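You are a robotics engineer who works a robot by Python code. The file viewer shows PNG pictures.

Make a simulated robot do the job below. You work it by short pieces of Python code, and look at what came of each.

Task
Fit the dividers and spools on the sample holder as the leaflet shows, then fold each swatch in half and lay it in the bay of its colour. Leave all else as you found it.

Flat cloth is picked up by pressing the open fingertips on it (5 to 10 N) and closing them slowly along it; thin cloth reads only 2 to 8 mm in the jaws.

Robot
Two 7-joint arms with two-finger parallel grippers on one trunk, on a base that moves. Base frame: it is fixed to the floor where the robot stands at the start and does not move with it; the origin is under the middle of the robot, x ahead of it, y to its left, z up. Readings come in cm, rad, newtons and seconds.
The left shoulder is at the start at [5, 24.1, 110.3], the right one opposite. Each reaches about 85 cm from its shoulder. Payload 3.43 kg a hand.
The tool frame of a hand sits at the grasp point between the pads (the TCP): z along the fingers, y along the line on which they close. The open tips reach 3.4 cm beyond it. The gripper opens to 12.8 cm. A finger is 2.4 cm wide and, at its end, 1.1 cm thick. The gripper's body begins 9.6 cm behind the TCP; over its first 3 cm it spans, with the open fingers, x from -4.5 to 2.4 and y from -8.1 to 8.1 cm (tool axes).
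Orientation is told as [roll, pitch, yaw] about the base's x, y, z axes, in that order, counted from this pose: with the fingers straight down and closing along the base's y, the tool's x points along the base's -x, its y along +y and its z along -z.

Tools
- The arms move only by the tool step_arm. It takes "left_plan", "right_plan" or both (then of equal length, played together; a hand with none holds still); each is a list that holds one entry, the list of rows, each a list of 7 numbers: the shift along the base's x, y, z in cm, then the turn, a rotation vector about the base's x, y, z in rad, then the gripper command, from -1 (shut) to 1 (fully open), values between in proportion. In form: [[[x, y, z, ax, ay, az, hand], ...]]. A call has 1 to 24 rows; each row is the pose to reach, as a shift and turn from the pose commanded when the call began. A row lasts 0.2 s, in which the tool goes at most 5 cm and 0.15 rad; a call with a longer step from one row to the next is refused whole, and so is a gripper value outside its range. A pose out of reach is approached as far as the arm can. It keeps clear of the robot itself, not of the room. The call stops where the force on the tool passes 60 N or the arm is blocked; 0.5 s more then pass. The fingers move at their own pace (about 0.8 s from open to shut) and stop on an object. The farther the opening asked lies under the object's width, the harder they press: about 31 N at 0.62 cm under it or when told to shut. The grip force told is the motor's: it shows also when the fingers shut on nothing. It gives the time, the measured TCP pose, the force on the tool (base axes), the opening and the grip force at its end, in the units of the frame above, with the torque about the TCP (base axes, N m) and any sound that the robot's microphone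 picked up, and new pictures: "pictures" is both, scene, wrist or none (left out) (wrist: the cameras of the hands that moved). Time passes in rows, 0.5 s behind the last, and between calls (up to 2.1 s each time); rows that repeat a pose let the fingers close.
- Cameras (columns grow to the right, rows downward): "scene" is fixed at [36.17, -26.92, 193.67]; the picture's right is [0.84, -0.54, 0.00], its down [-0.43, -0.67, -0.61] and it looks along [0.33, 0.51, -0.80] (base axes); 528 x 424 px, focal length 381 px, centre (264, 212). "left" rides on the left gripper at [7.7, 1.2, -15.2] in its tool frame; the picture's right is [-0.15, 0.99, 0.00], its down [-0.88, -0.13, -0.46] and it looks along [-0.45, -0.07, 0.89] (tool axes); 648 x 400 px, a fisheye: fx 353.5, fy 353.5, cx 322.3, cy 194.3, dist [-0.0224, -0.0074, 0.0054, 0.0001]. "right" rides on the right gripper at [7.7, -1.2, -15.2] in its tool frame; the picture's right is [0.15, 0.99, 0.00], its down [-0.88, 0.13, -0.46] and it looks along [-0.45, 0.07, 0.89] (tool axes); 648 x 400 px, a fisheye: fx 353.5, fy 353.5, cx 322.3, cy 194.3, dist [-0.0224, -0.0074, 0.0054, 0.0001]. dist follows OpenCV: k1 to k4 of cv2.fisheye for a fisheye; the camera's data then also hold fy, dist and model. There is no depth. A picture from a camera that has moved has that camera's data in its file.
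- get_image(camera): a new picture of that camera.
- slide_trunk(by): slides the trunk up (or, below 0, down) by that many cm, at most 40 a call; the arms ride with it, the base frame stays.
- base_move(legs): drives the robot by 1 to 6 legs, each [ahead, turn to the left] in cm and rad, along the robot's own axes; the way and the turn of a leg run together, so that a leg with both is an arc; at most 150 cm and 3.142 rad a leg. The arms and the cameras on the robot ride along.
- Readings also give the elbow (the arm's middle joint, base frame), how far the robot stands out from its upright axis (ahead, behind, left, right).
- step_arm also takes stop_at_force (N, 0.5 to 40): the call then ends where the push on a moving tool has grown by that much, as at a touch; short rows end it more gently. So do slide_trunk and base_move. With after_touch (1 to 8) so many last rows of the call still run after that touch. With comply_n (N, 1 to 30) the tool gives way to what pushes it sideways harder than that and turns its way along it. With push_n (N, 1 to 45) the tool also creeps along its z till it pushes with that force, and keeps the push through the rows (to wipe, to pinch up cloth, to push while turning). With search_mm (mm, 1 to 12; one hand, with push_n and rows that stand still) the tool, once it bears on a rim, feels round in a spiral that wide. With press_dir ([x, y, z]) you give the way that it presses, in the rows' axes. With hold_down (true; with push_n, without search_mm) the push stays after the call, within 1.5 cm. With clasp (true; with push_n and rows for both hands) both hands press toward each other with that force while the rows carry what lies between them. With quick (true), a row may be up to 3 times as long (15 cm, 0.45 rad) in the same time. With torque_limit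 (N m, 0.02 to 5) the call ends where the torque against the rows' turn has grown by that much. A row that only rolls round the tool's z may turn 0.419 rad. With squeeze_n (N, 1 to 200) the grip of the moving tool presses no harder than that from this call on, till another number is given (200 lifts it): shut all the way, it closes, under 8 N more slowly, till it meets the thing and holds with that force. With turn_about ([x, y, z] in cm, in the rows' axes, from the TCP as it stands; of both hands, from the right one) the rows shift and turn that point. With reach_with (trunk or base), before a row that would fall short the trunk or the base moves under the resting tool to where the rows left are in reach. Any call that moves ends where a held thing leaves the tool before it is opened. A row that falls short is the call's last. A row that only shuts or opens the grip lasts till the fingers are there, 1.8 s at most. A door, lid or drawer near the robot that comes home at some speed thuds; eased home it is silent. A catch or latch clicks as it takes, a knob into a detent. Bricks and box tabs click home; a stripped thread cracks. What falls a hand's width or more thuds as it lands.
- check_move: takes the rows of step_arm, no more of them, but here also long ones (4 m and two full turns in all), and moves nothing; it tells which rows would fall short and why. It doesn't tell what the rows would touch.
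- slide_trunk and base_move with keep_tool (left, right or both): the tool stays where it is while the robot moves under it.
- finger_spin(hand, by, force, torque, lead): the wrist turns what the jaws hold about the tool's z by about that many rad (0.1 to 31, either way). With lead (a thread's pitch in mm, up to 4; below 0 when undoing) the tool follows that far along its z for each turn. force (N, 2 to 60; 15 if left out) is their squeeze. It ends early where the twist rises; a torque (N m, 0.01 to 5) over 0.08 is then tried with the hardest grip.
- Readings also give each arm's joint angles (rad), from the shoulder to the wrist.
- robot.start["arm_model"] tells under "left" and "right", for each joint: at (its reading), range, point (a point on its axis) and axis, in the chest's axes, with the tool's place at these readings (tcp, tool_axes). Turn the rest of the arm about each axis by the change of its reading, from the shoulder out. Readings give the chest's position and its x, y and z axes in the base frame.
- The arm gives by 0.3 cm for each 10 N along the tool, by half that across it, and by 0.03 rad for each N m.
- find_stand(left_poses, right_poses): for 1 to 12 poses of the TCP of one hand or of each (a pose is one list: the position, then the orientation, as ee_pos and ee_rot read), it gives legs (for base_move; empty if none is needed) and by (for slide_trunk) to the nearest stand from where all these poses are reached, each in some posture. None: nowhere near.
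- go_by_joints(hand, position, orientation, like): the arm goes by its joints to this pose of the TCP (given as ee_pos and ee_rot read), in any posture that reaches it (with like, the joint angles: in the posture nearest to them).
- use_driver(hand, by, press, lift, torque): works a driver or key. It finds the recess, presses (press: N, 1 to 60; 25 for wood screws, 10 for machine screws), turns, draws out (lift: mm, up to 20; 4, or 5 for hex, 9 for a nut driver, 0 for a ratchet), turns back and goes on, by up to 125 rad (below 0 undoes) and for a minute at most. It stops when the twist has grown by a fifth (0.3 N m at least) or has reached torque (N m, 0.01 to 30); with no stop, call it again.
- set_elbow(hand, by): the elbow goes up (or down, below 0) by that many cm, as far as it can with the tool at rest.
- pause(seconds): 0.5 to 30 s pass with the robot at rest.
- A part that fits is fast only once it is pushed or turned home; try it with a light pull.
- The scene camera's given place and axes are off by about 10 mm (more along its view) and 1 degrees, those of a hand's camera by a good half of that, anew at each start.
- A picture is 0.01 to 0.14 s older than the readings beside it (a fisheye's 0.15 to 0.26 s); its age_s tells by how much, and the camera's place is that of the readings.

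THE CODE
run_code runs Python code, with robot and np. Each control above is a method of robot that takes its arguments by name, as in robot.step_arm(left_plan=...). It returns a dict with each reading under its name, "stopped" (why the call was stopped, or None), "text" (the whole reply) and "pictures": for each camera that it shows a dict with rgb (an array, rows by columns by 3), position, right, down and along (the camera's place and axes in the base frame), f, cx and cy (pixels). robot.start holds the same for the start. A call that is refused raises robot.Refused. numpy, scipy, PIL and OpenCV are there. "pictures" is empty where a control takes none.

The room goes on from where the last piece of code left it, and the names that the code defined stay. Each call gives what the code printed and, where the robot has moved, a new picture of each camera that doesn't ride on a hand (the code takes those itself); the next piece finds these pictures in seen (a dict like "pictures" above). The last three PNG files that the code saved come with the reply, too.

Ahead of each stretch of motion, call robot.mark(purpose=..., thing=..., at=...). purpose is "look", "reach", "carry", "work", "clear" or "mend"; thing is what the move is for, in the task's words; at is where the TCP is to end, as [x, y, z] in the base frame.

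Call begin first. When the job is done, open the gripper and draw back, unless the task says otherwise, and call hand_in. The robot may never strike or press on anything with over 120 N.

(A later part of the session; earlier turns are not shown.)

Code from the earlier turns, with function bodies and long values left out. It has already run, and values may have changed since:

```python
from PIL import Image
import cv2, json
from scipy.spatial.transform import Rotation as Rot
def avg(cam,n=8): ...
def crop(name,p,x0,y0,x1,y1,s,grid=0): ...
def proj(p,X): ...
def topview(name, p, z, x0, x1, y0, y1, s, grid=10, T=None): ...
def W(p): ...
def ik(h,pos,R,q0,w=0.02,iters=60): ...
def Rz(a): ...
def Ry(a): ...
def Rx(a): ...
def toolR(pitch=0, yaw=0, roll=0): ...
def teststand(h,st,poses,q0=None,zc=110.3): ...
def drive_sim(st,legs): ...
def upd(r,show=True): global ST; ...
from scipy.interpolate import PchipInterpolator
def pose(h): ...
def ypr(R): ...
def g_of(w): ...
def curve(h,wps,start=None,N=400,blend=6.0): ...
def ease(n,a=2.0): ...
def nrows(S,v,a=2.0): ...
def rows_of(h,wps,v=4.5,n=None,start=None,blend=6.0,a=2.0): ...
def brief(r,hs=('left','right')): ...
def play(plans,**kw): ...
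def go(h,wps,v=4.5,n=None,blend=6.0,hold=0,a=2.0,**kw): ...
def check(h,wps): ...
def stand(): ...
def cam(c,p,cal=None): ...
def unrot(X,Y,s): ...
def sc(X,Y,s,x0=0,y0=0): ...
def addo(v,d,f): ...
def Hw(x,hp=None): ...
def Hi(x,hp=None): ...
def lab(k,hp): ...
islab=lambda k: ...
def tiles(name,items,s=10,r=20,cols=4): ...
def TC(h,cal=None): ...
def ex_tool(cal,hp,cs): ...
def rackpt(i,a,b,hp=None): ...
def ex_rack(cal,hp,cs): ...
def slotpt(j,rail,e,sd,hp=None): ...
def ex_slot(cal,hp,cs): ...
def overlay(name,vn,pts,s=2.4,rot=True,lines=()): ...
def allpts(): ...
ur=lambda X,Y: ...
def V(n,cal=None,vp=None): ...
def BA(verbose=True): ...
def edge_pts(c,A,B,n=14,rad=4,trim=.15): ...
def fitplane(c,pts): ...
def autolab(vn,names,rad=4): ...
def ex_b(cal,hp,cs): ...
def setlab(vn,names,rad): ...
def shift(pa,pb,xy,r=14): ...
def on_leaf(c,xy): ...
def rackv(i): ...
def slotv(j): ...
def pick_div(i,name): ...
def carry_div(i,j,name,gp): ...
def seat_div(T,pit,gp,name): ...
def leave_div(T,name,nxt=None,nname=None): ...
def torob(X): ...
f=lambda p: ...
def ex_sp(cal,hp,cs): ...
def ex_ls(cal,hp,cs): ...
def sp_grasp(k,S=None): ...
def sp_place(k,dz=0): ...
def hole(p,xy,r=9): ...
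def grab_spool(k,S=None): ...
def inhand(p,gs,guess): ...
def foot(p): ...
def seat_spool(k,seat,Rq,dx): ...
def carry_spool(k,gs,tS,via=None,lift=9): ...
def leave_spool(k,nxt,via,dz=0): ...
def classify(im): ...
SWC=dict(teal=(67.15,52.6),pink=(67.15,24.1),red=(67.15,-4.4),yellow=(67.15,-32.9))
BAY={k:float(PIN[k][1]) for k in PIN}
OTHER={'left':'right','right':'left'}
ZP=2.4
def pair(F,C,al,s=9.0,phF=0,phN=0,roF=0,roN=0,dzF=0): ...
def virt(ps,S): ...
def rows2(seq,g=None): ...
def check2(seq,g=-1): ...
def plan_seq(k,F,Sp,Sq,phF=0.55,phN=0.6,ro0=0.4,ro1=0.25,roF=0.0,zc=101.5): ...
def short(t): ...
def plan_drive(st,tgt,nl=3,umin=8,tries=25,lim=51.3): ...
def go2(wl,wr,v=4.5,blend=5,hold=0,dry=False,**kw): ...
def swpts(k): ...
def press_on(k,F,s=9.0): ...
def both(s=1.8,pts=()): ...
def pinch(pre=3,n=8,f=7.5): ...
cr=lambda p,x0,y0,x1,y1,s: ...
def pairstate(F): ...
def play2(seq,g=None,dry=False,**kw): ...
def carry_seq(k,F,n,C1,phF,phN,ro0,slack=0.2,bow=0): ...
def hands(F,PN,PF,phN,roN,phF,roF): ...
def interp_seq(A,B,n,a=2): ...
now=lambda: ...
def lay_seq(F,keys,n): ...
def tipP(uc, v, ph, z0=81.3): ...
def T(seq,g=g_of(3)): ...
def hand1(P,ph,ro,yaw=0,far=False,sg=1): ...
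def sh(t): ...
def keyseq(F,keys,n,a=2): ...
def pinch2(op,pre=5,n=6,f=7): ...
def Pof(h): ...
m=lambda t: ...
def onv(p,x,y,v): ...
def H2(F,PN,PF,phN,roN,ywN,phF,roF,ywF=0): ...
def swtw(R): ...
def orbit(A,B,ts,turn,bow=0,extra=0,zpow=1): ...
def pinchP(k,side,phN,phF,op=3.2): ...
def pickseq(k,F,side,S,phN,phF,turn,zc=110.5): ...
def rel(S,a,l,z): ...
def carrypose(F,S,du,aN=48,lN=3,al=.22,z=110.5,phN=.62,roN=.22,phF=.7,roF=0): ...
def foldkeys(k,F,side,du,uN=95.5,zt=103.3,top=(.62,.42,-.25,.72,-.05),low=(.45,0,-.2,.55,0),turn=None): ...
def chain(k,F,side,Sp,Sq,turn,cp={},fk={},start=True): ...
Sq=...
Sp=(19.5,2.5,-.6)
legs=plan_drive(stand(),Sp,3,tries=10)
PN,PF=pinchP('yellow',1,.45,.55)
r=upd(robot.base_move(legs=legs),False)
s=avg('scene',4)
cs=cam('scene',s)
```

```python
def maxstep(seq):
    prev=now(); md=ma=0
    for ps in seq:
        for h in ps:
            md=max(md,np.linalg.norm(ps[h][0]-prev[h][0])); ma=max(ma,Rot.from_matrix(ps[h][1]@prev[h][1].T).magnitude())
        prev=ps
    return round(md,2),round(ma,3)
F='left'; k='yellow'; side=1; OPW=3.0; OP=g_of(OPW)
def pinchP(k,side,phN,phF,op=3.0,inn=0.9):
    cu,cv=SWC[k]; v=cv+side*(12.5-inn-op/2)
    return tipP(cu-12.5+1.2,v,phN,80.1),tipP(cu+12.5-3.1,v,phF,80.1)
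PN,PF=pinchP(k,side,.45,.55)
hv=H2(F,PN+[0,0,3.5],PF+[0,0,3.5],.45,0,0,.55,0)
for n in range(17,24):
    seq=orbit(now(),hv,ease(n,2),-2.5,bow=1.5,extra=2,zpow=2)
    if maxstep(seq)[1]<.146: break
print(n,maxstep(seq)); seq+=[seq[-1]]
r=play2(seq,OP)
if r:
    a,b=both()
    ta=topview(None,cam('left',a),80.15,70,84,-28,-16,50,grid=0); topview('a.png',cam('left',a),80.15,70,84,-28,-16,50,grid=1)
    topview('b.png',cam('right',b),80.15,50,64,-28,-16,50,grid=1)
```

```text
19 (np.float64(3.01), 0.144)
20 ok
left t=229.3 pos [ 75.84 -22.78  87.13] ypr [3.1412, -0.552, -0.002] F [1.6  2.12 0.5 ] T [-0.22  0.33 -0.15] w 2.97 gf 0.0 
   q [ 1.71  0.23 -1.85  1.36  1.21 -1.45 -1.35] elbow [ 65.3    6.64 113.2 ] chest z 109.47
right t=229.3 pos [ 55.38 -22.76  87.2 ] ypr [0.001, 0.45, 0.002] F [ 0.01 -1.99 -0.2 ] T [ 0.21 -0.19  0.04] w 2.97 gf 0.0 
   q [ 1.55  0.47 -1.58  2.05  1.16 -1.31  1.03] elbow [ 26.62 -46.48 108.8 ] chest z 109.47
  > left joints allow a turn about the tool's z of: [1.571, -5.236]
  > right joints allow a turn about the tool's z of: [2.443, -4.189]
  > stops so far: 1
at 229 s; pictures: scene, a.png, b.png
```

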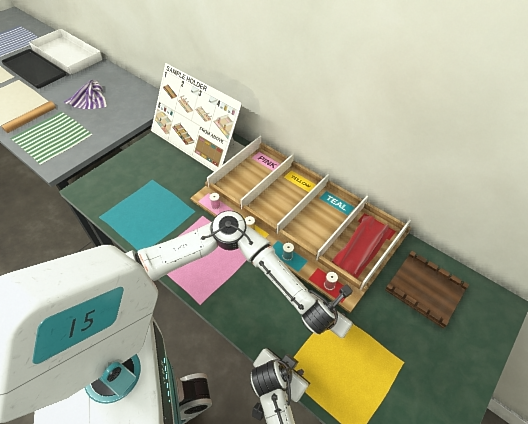

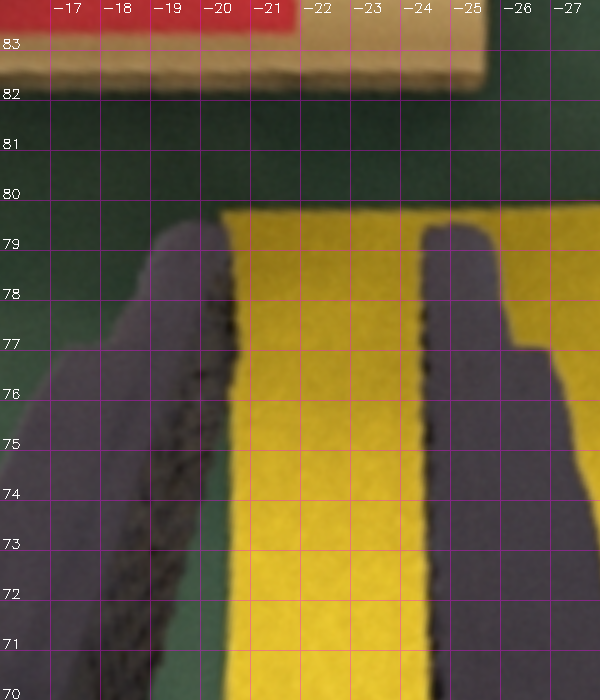

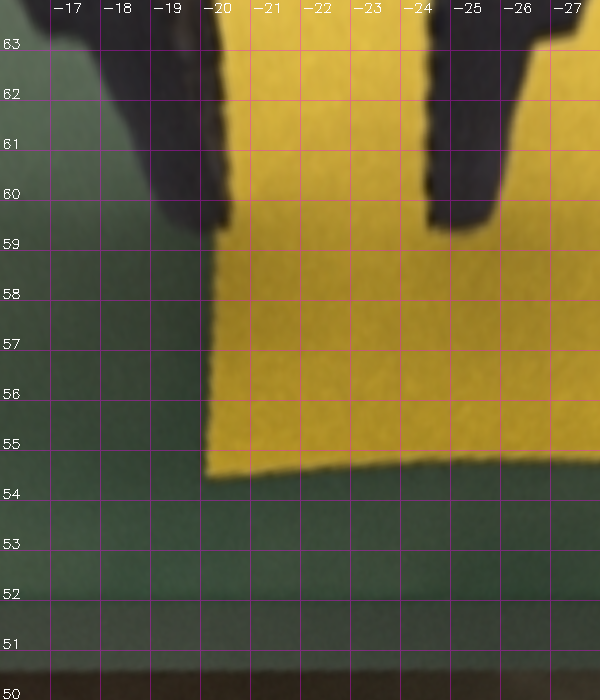

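```python
PN=tipP(55.95,-22.55,.45,80.1); PF=tipP(76.7,-23.0,.55,80.1)
B=H2(F,PN+[0,0,.2],PF+[0,0,.2],.45,0,0,.55,0)
r=play2(interp_seq(now(),B,3),OP,squeeze_n=200)
robot.mark(purpose='work',thing='pinch up two corners of the yellow swatch',at=[float(v) for v in W(B[F][0]-[0,0,.4])])
r=pinch2(OP,pre=5,n=5)
a,b=both()
```

```text
3 ok
left t=230.4 pos [ 75.84 -22.98  83.77] ypr [3.1412, -0.552, -0.002] F [2.67 2.52 0.2 ] T [-0.31  0.43 -0.12] w 2.97 gf 0.0 
   q [ 1.65  0.21 -1.88  1.34  1.16 -1.42 -1.33] elbow [ 65.22   6.03 111.3 ] chest z 109.47
right t=230.4 pos [ 55.6  -22.56  83.83] ypr [0.001, 0.45, -0.0] F [-0.03 -1.46  0.5 ] T [ 0.28 -0.04  0.08] w 2.97 gf 0.1 
   q [ 1.48  0.46 -1.63  2.03  1.07 -1.27  1.04] elbow [ 26.9  -46.25 106.9 ] chest z 109.47
  > left joints allow a turn about the tool's z of: [1.745, -5.236]
  > right joints allow a turn about the tool's z of: [2.793, -4.538]
  > stops so far: 1
left t=235.2 pos [ 75.9  -23.    83.65] ypr [-3.134, -0.555, 0.005] F [3.   3.26 7.3 ] T [-0.16  0.34 -0.11] w 0.18 gf 30.8 
   q [ 1.64  0.21 -1.87  1.33  1.16 -1.41 -1.32] elbow [ 65.22   6.03 111.1 ] chest z 109.47
right t=235.2 pos [ 55.62 -22.5   83.69] ypr [0.001, 0.452, -0.005] F [ 1.03 -0.74  6.7 ] T [ 0.11 -0.18  0.02] w 0.2 gf 31.0 
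   q [ 1.48  0.46 -1.63  2.03  1.06 -1.28  1.04] elbow [ 26.93 -46.16 106.7 ] chest z 109.47
  > left_mean force: [1.37, 3.42, 6.58]
  > right_mean force: [0.08, -1.17, 6.57]
  > left joints allow a turn about the tool's z of: [1.745, -5.236]
  > right joints allow a turn about the tool's z of: [2.967, -4.538]
  > stops so far: 1
at 235 s; pictures: scene, a.png, b.png
```

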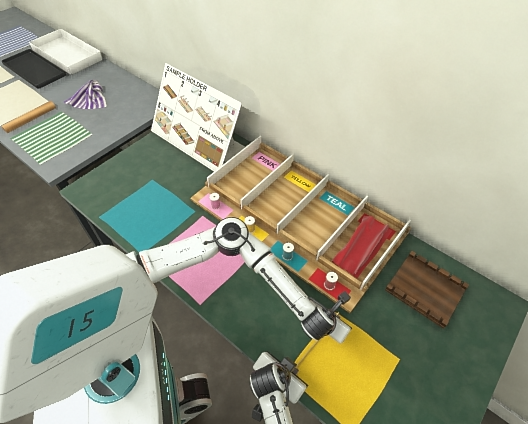

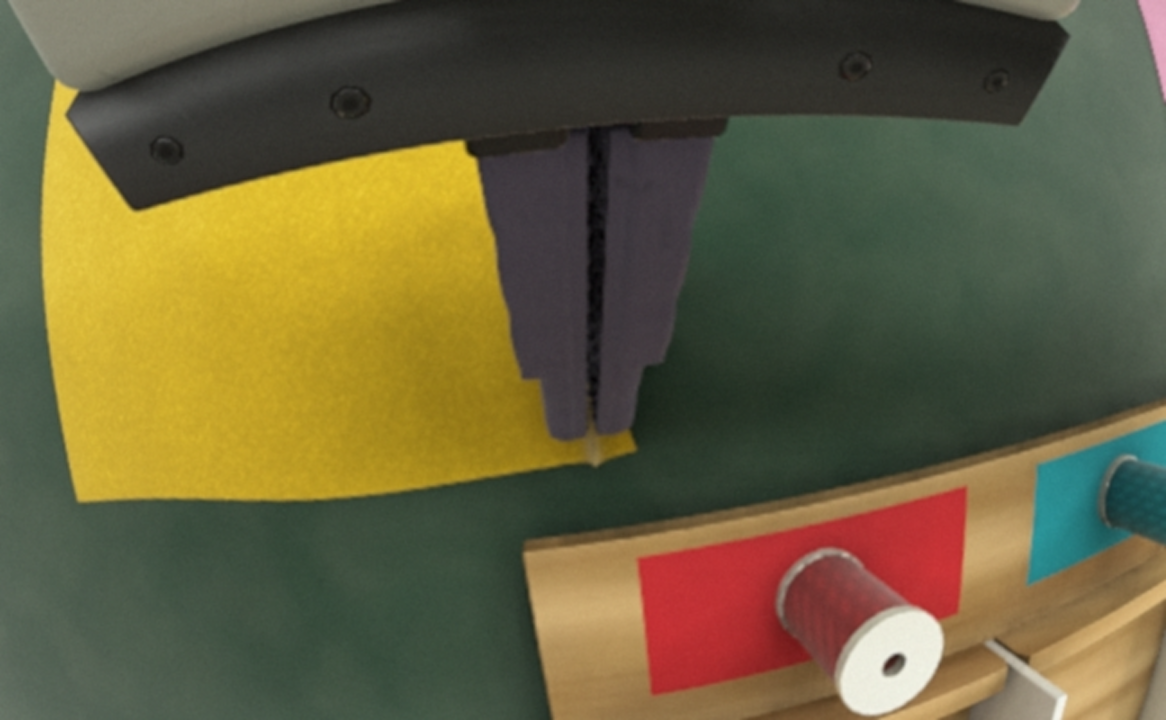

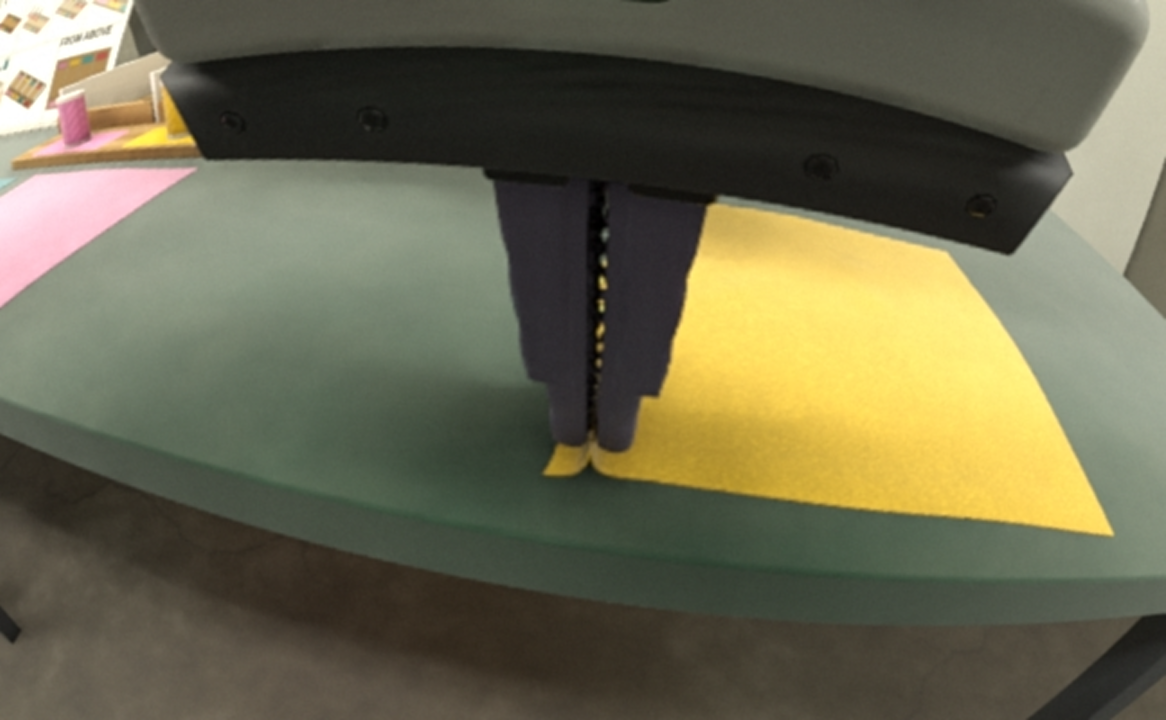

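```python
def smooth(poses,n=None,v=3.5,a=2,amax=.13):
    P0=poses[0]; hs=list(P0)
    X=np.array([np.concatenate([np.r_[ps[h][0]+ZP*ps[h][1][:,2],Rot.from_matrix(ps[h][1]@P0[h][1].T).as_rotvec()] for h in hs]) for ps in poses])
    D=np.diff(X,axis=0); ds=np.max([np.maximum(np.linalg.norm(D[:,6*i:6*i+3],axis=1),np.linalg.norm(D[:,6*i+3:6*i+6],axis=1)*v/amax) for i in range(len(hs))],0)+1e-3
    d=np.r_[0,np.cumsum(ds)]; f=PchipInterpolator(d,X)
    if n is None: n=int(np.ceil(d[-1]/v+a))
    out=[]
    for x in f(ease(n,a)*d[-1]):
        ps={}
        for i,h in enumerate(hs):
            R=Rot.from_rotvec(x[6*i+3:6*i+6]).as_matrix()@P0[h][1]; ps[h]=(x[6*i:6*i+3]-ZP*R[:,2],R)
        out.append(ps)
    return out
N=OTHER[F]; pn,pf=Pof(N),Pof(F); du=np.linalg.norm((pf-pn)[:2])-0.1; print(pn,pf,du)
mid=H2(F,pn+[1,-side*5,17],pf+[1,-side*5,17],.52,.08,0,.6,0)
c=carrypose(F,stand(),du)
seq=smooth([now(),mid,c],v=3.5); print(maxstep(seq))
robot.mark(purpose='carry',thing='yellow swatch',at=[float(v) for v in W(c[F][0])])
r=play2(seq+[seq[-1]],-1)
a,b=both()
```

```text
[ 56.67 -22.51  81.53] [ 77.17 -23.    81.61] 20.40713170138075
(np.float64(3.4), 0.128)
12 ok
left t=238.5 pos [ 78.43 -29.02 111.89] ypr [2.755, -0.696, -0.003] F [ 1.01  2.93 -0.6 ] T [-0.45  0.3  -0.27] w 0.18 gf 30.9 
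   q [ 2.01  0.14 -1.63  1.05  1.32 -1.49 -2.03] elbow [ 61.75   5.65 122.7 ] chest z 109.54
right t=238.5 pos [ 59.34 -21.95 111.97] ypr [-0.535, 0.604, 0.271] F [ 0.65 -2.3  -1.7 ] T [ 0.11 -0.34  0.08] w 0.2 gf 30.9 
   q [ 1.95  0.36 -1.29  1.81  1.48 -1.51  1.35] elbow [ 27.4  -43.27 121.1 ] chest z 109.54
  > left joints allow a turn about the tool's z of: [0.873, -5.585]
  > right joints allow a turn about the tool's z of: [1.571, -4.363]
  > stops so far: 1
at 239 s; pictures: scene, a.png, b.png
```

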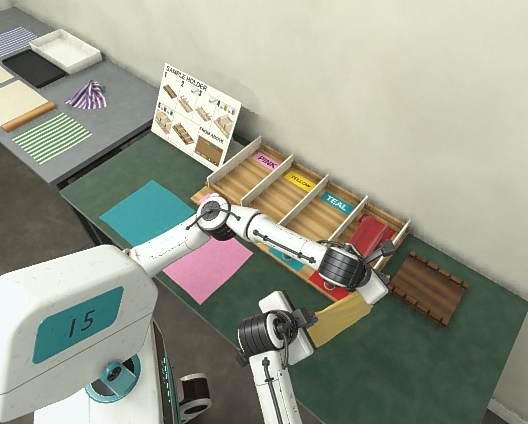

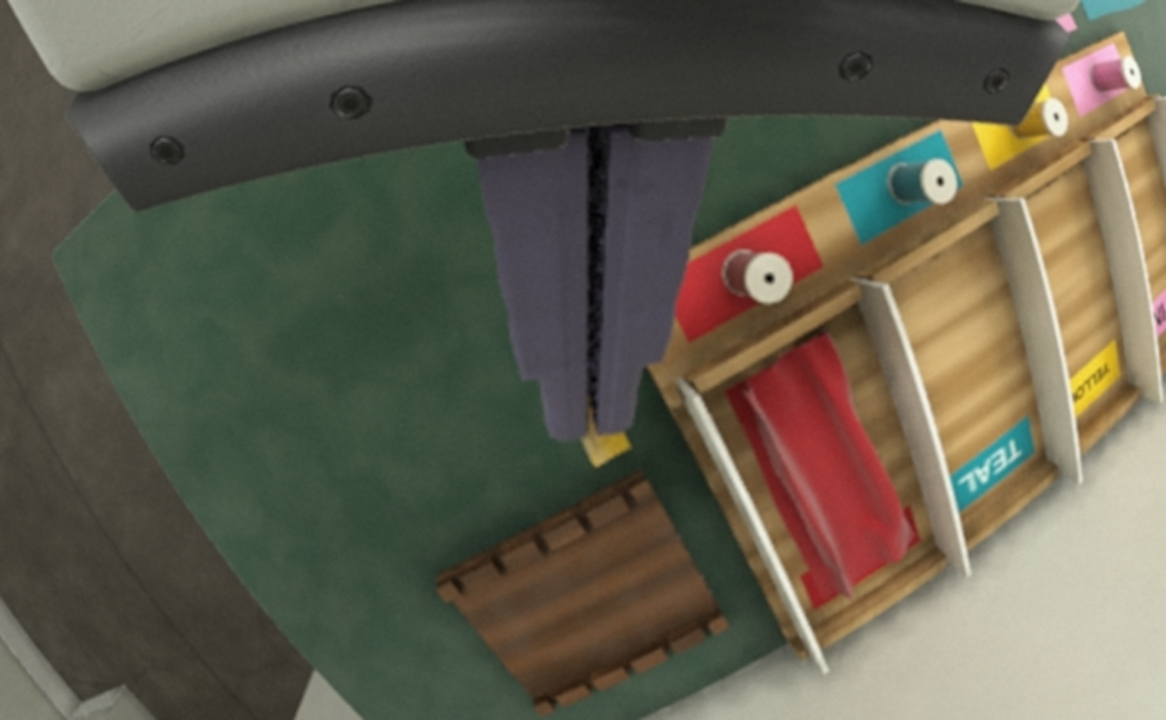

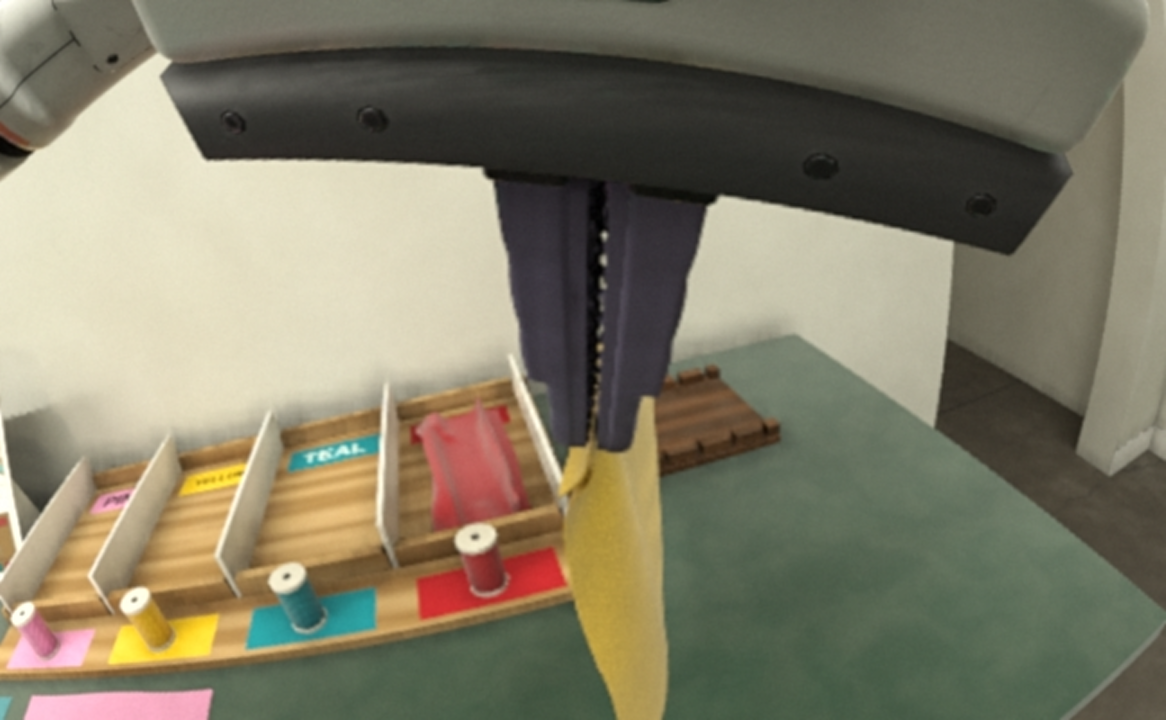

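```python
Sq=(36.3,9.2,-.098); legs=plan_drive(stand(),Sq,4,tries=15)
robot.mark(purpose='carry',thing='yellow swatch',at=[float(v) for v in W(carrypose(F,Sq,du)[F][0])])
r=upd(robot.base_move(legs=legs),False); print(stand()); brief(r)
a,b=both(); s=avg('scene',3); crop('c.png',s,220,130,360,290,7)
```

```text
cost 3.2 [[-11.49, 0.25], [2.37, 0.39], [13.9, 0.13], [10.81, -0.27]] [[9.39, 7.73, -0.35], [11.71, 7.37, 0.04], [25.53, 8.81, 0.17], [36.3, 9.2, -0.1]]
(np.float64(36.261205285782694), np.float64(8.941447937684647), -0.11499999999999999)
left t=243.4 pos [102.99   8.51 111.81] ypr [-3.043, -0.696, -0.005] F [-0.1   1.71  0.4 ] T [-0.25  0.22 -0.17] w 0.18 gf 31.1 
   q [ 2.01  0.14 -1.62  1.05  1.32 -1.49 -2.03] elbow [ 72.06  31.45 122.7 ] chest z 109.54
right t=243.4 pos [ 82.86   5.86 112.01] ypr [-0.05, 0.604, 0.27] F [ 1.56 -0.7  -0.1 ] T [ 0.2  -0.09  0.12] w 0.2 gf 31.1 
   q [ 1.95  0.36 -1.29  1.81  1.48 -1.51  1.35] elbow [ 64.56 -27.79 121.1 ] chest z 109.54
  > stops so far: 1
at 245 s; pictures: scene, a.png, b.png, c.png
```

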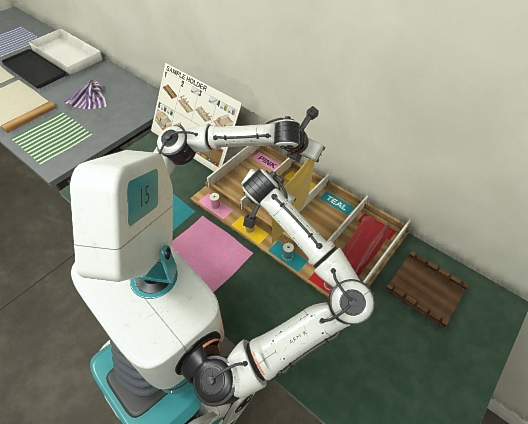

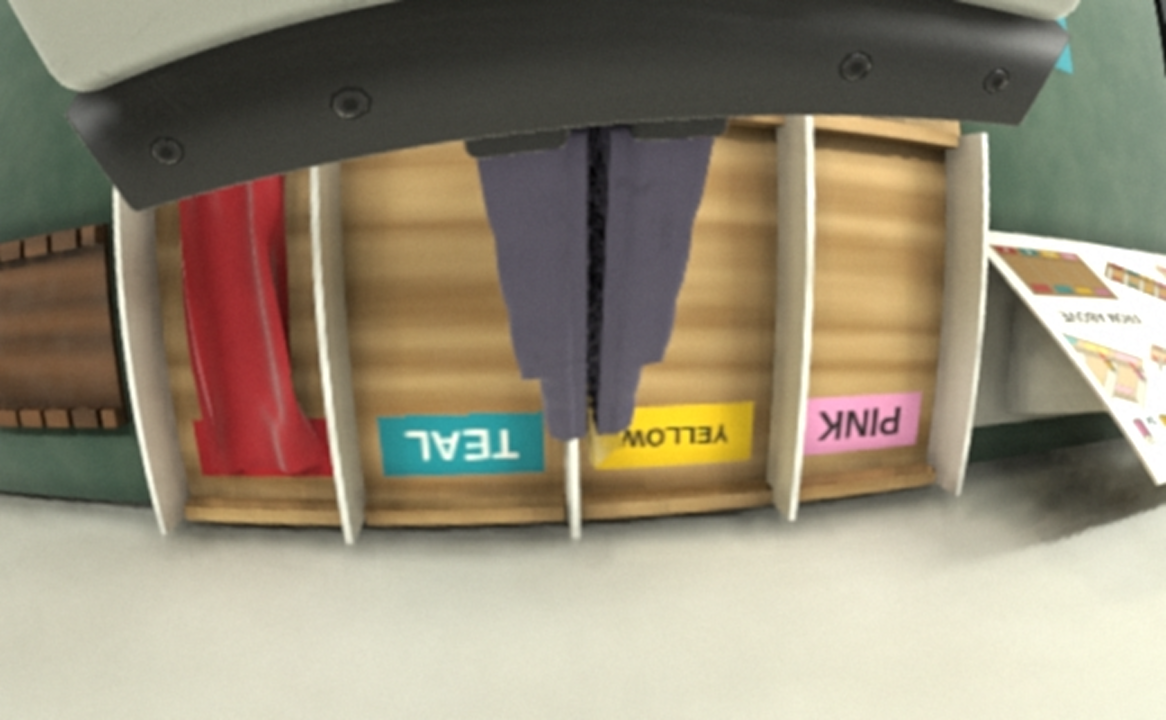

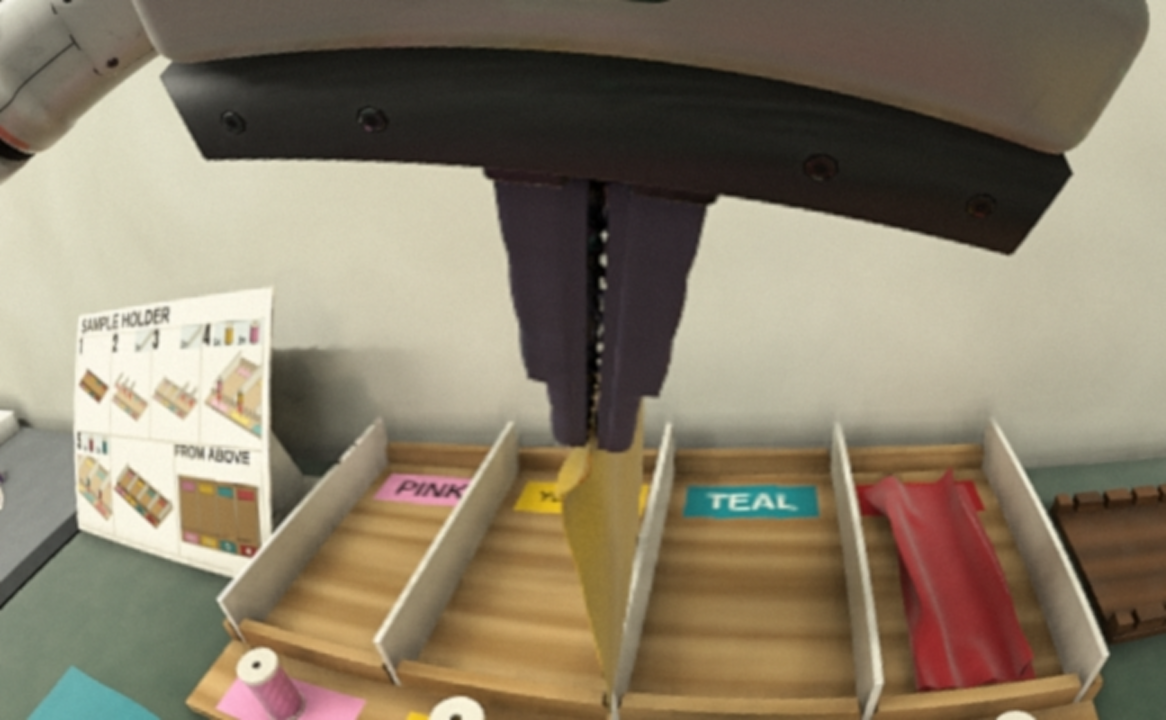

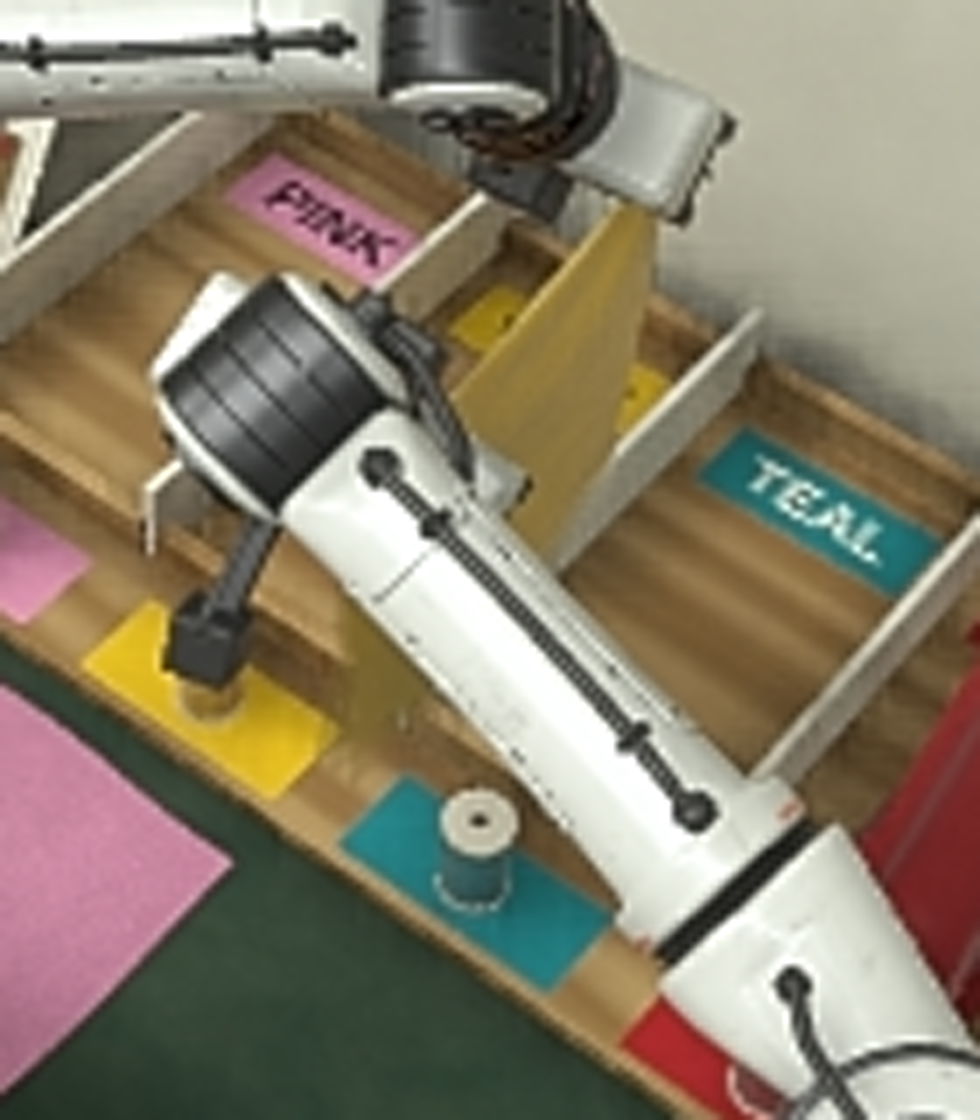

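```python
vb=BAY[k]; uN=95.3
top=np.array((.62,.42,-.25,.72,-.05)); low=np.array((.45,0,-.2,.55,0)); m=lambda t:list(low+(top-low)*t)
K=lambda dvN,dvF,z,o,u=uN:H2(F,[u,vb+side*dvN,z],[u+np.sqrt(du**2-(dvF-dvN)**2),vb+side*dvF,z],*o)
poses=[now(),K(-2,0,110.2,(.62,.36,-.2,.74,-.03),90.5),K(3.0,4.4,107.2,m(1),94.3),K(3.6,4.9,104.8,m(1))]
seq=smooth(poses,v=2.6); print(maxstep(seq)); 
fold=[K(4.0,5.0,103.3,m(.95)),K(-.6,-.3,97.8,m(.65)),K(-6,-6,91.7,m(.3))]
print(sh(T(seq[1::2]+fold)))
robot.mark(purpose='carry',thing='yellow swatch',at=[float(v) for v in W(seq[-1][F][0])])
r=play2(seq+[seq[-1]],-1)
if r:
    a=avg(N,2); ca=cam(N,a)
    pts=[np.array([u,vb+side*5.2,z]) for u in (93.5,118.5) for z in (81.2,84,90,96,102)]
    overlay('a.png',ca,pts,s=2,lines=[([90.6,v,86.7],[121.8,v,86.7]) for v in (vb-8.5,vb+8.5)])
    s=avg('scene',6); cs=cam('scene',s)
    im=cv2.resize(np.clip(s['rgb'][130:240,240:340]*1.2,0,255).astype(np.uint8),None,fx=10,fy=10,interpolation=cv2.INTER_CUBIC)
    for X in pts:
        x,y=(proj(cs,X)-[240,130]+.5)*10; cv2.drawMarker(im,(int(x),int(y)),(0,0,255),cv2.MARKER_CROSS,11,1)
    Image.fromarray(im).save('c.png')
```

```text
(np.float64(2.43), 0.033)
ok
12 ok
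left t=249.5 pos [113.97  23.31 106.67] ypr [-3.099, -0.719, 0.065] F [-1.72  3.57 -1.  ] T [-0.34 -0.03 -0.35] w 0.18 gf 31.0 
   q [ 1.85  0.39 -1.6   0.87  1.34 -1.18 -2.48] elbow [ 73.27  39.03 117.5 ] chest z 109.51
right t=249.5 pos [ 94.12  20.97 106.59] ypr [-0.034, 0.562, 0.506] F [ 0.19 -0.06 -0.1 ] T [ 0.02 -0.27 -0.27] w 0.2 gf 31.1 
   q [ 1.75 -0.05 -1.33  1.17  1.38 -1.16  1.04] elbow [ 69.02 -15.46 115.6 ] chest z 109.51
  > left joints allow a turn about the tool's z of: [0.524, -5.585]
  > right joints allow a turn about the tool's z of: [1.92, -4.014]
  > stops so far: 1
at 250 s; pictures: scene, a.png, c.png
```

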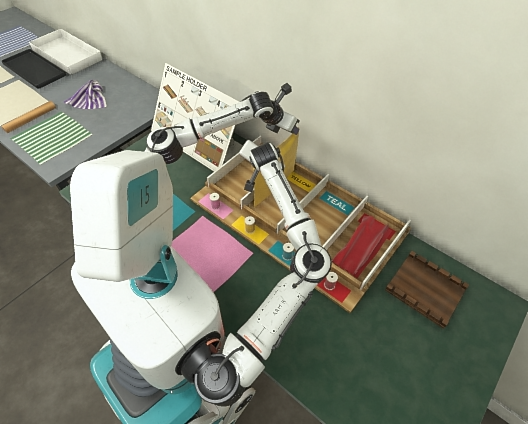

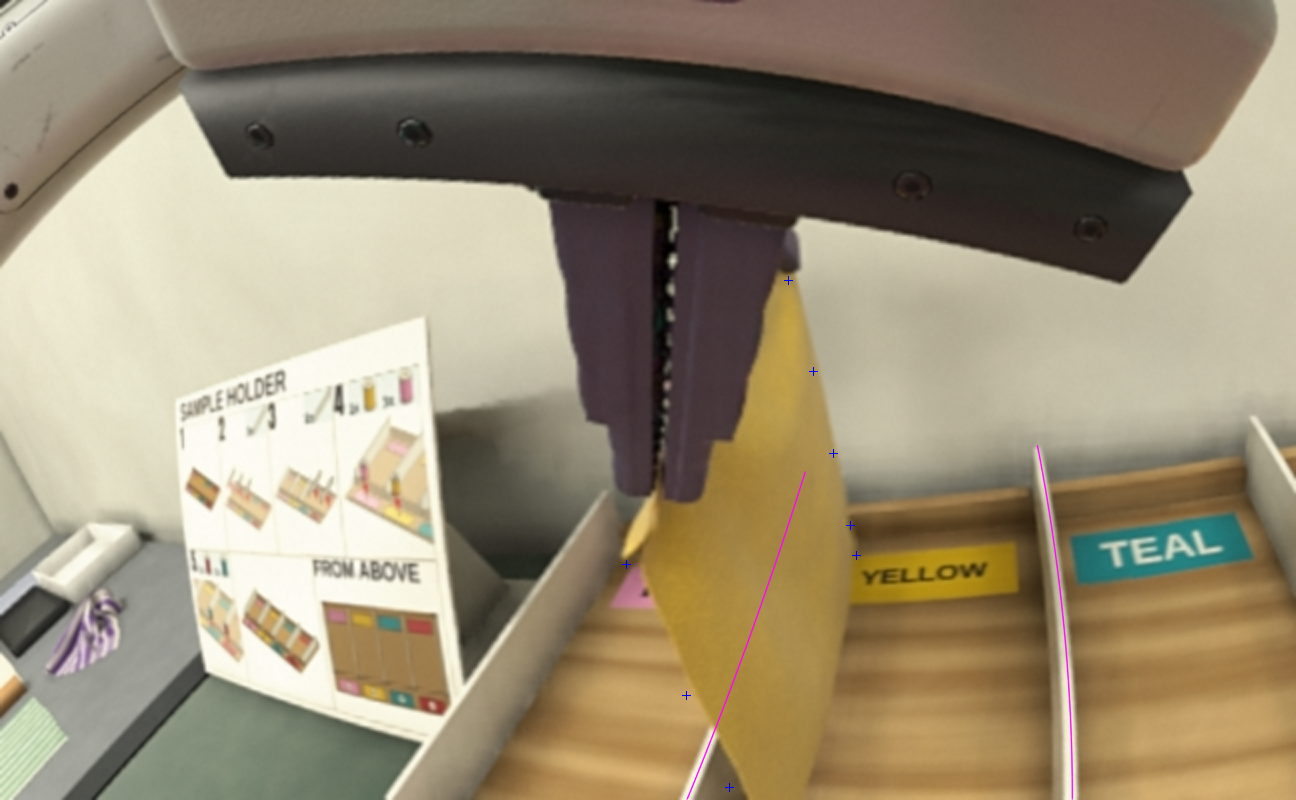

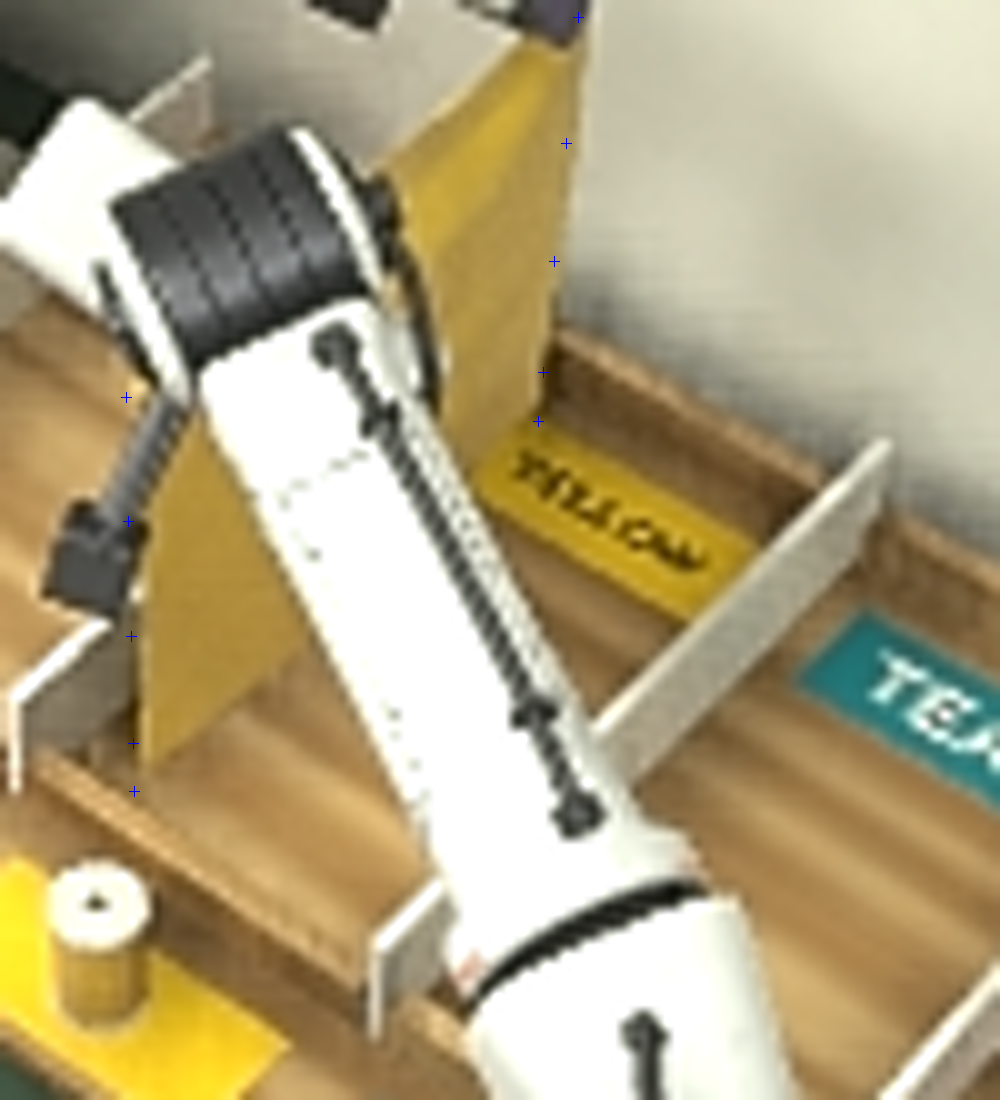

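```python
poses=[now(),K(4.7,5.7,103.4,m(.95)),K(-.6,-.2,97.7,m(.65)),K(-6.1,-6.1,91.7,m(.3))]
seq=smooth(poses,n=12); print(maxstep(seq))
robot.mark(purpose='work',thing='fold the yellow swatch in half in the yellow bay',at=[float(v) for v in W(K(2.5,2.5,83.3,m(0))[F][0])])
r=play2(seq+[seq[-1]],-1)
def ends(z=81.35):
    f=avg(F,3); n=avg(N,3)
    topview('b.png',cam(F,f),z,106,123,vb-10,vb+10,45,grid=2)
    topview('a.png',cam(N,n),z,89,110,vb-10,vb+10,40,grid=2)
    overlay('c.png',cam(N,n),[],s=1.8)
if r: ends()
```

```text
(np.float64(1.99), 0.033)
13 ok
left t=252.8 pos [114.36  12.53  93.74] ypr [-3.13, -0.604, 0.021] F [-1.95  3.85  0.9 ] T [-0.62  0.09 -0.14] w 0.18 gf 30.4 
   q [ 1.64  0.01 -1.6   0.46  1.29 -1.11 -2.5 ] elbow [ 74.49  27.13 111.6 ] chest z 109.49
right t=252.8 pos [94.22 11.82 93.8 ] ypr [0.149, 0.492, 0.143] F [2.08 0.3  0.9 ] T [-0.04  0.02 -0.18] w 0.2 gf 31.2 
   q [ 1.66  0.07 -1.54  1.31  1.32 -1.24  0.99] elbow [ 69.16 -19.38 112.4 ] chest z 109.49
  > left joints allow a turn about the tool's z of: [0.524, -5.585]
  > right joints allow a turn about the tool's z of: [1.745, -3.142]
  > stops so far: 1
at 253 s; pictures: scene, b.png, a.png, c.png
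```

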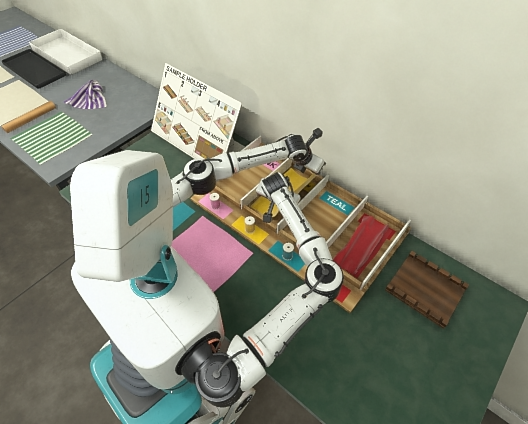

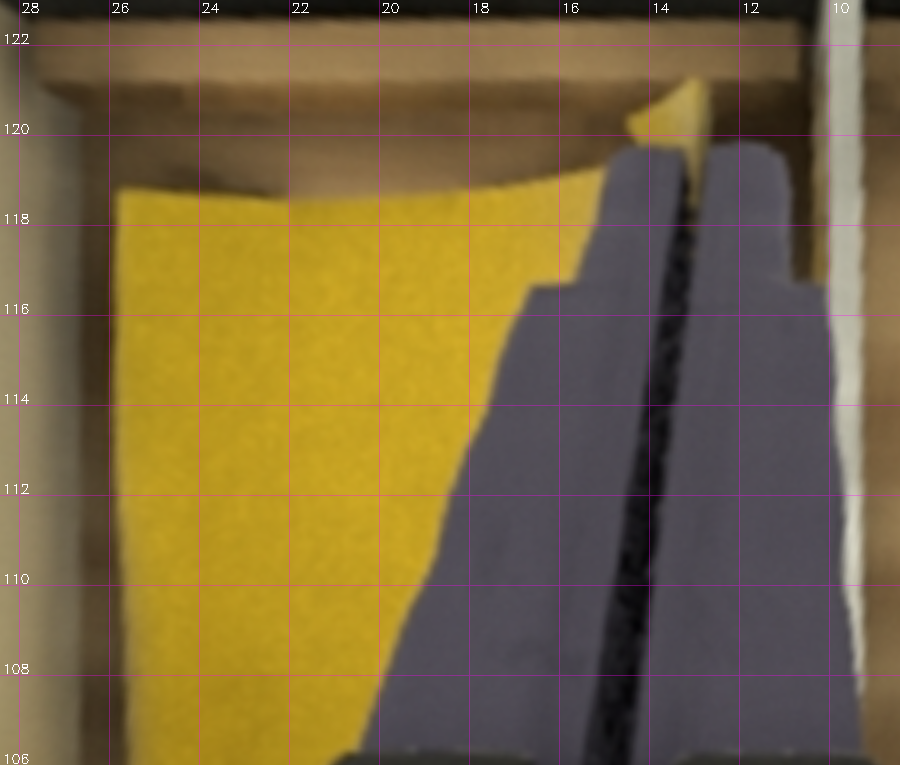

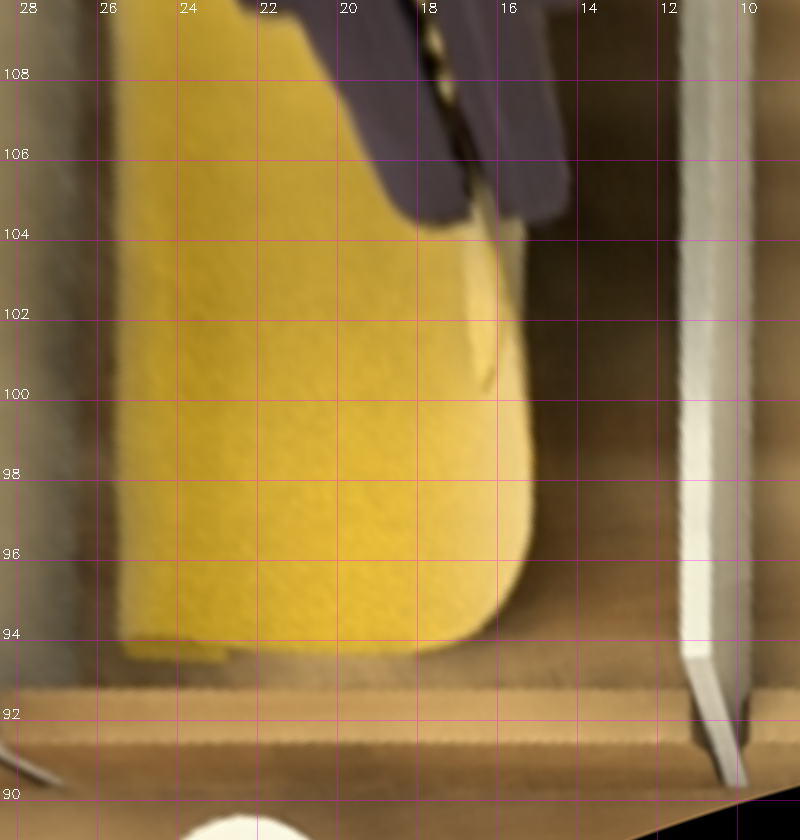

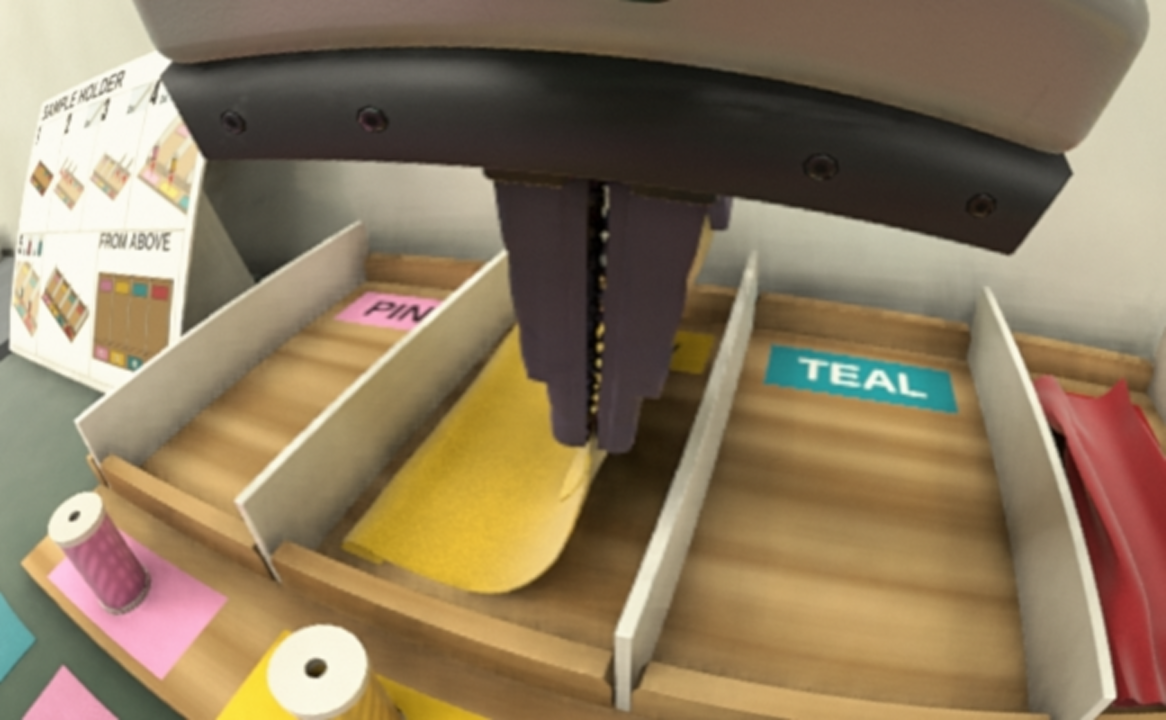

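```python
poses=[now(),K(-1.5,-1,98.5,m(.65)),K(4.8,5.8,105,m(1))]
seq=smooth(poses,n=10); print(maxstep(seq))
robot.mark(purpose='mend',thing='yellow swatch: lift it to undo the tucked edge',at=[float(v) for v in W(seq[-1][F][0])])
r=play2(seq+[seq[-1]],-1)
def hangview(dv,box=(130,240,240,340)):
    a=avg(N,2); ca=cam(N,a)
    pts=[np.array([u,vb+side*dv,z]) for u in (93.5,118.5) for z in (81.2,84,90,96,102)]
    overlay('a.png',ca,pts,s=2,lines=[([90.6,v,86.7],[121.8,v,86.7]) for v in (vb-8.5,vb+8.5)])
    s=avg('scene',8); cs=cam('scene',s); y0,y1,x0,x1=box
    im=cv2.resize(np.clip(s['rgb'][y0:y1,x0:x1]*1.1,0,255).astype(np.uint8),None,fx=10,fy=10,interpolation=cv2.INTER_CUBIC)
    for X in pts:
        x,y=(proj(cs,X)-[x0,y0]+.5)*10; cv2.drawMarker(im,(int(x),int(y)),(0,0,255),cv2.MARKER_CROSS,11,1)
    Image.fromarray(im).save('c.png')
if r: hangview(6)
```

```text
(np.float64(2.06), 0.04)
11 ok
left t=255.3 pos [114.09  24.23 106.76] ypr [-3.099, -0.717, 0.063] F [-2.05  2.84 -1.5 ] T [-0.28 -0.13 -0.35] w 0.18 gf 31.2 
   q [ 1.84  0.41 -1.58  0.87  1.33 -1.18 -2.51] elbow [ 73.19  39.47 117.4 ] chest z 109.54
right t=255.3 pos [ 94.15  22.12 106.78] ypr [-0.041, 0.565, 0.499] F [ 1.93 -1.54  0.8 ] T [ 0.01 -0.07  0.02] w 0.2 gf 31.3 
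   q [ 1.77 -0.1  -1.33  1.13  1.38 -1.17  1.06] elbow [ 68.9  -14.16 115.9 ] chest z 109.54
  > left joints allow a turn about the tool's z of: [0.524, -5.585]
  > right joints allow a turn about the tool's z of: [1.92, -4.014]
  > stops so far: 1
at 257 s; pictures: scene, a.png, c.png
```

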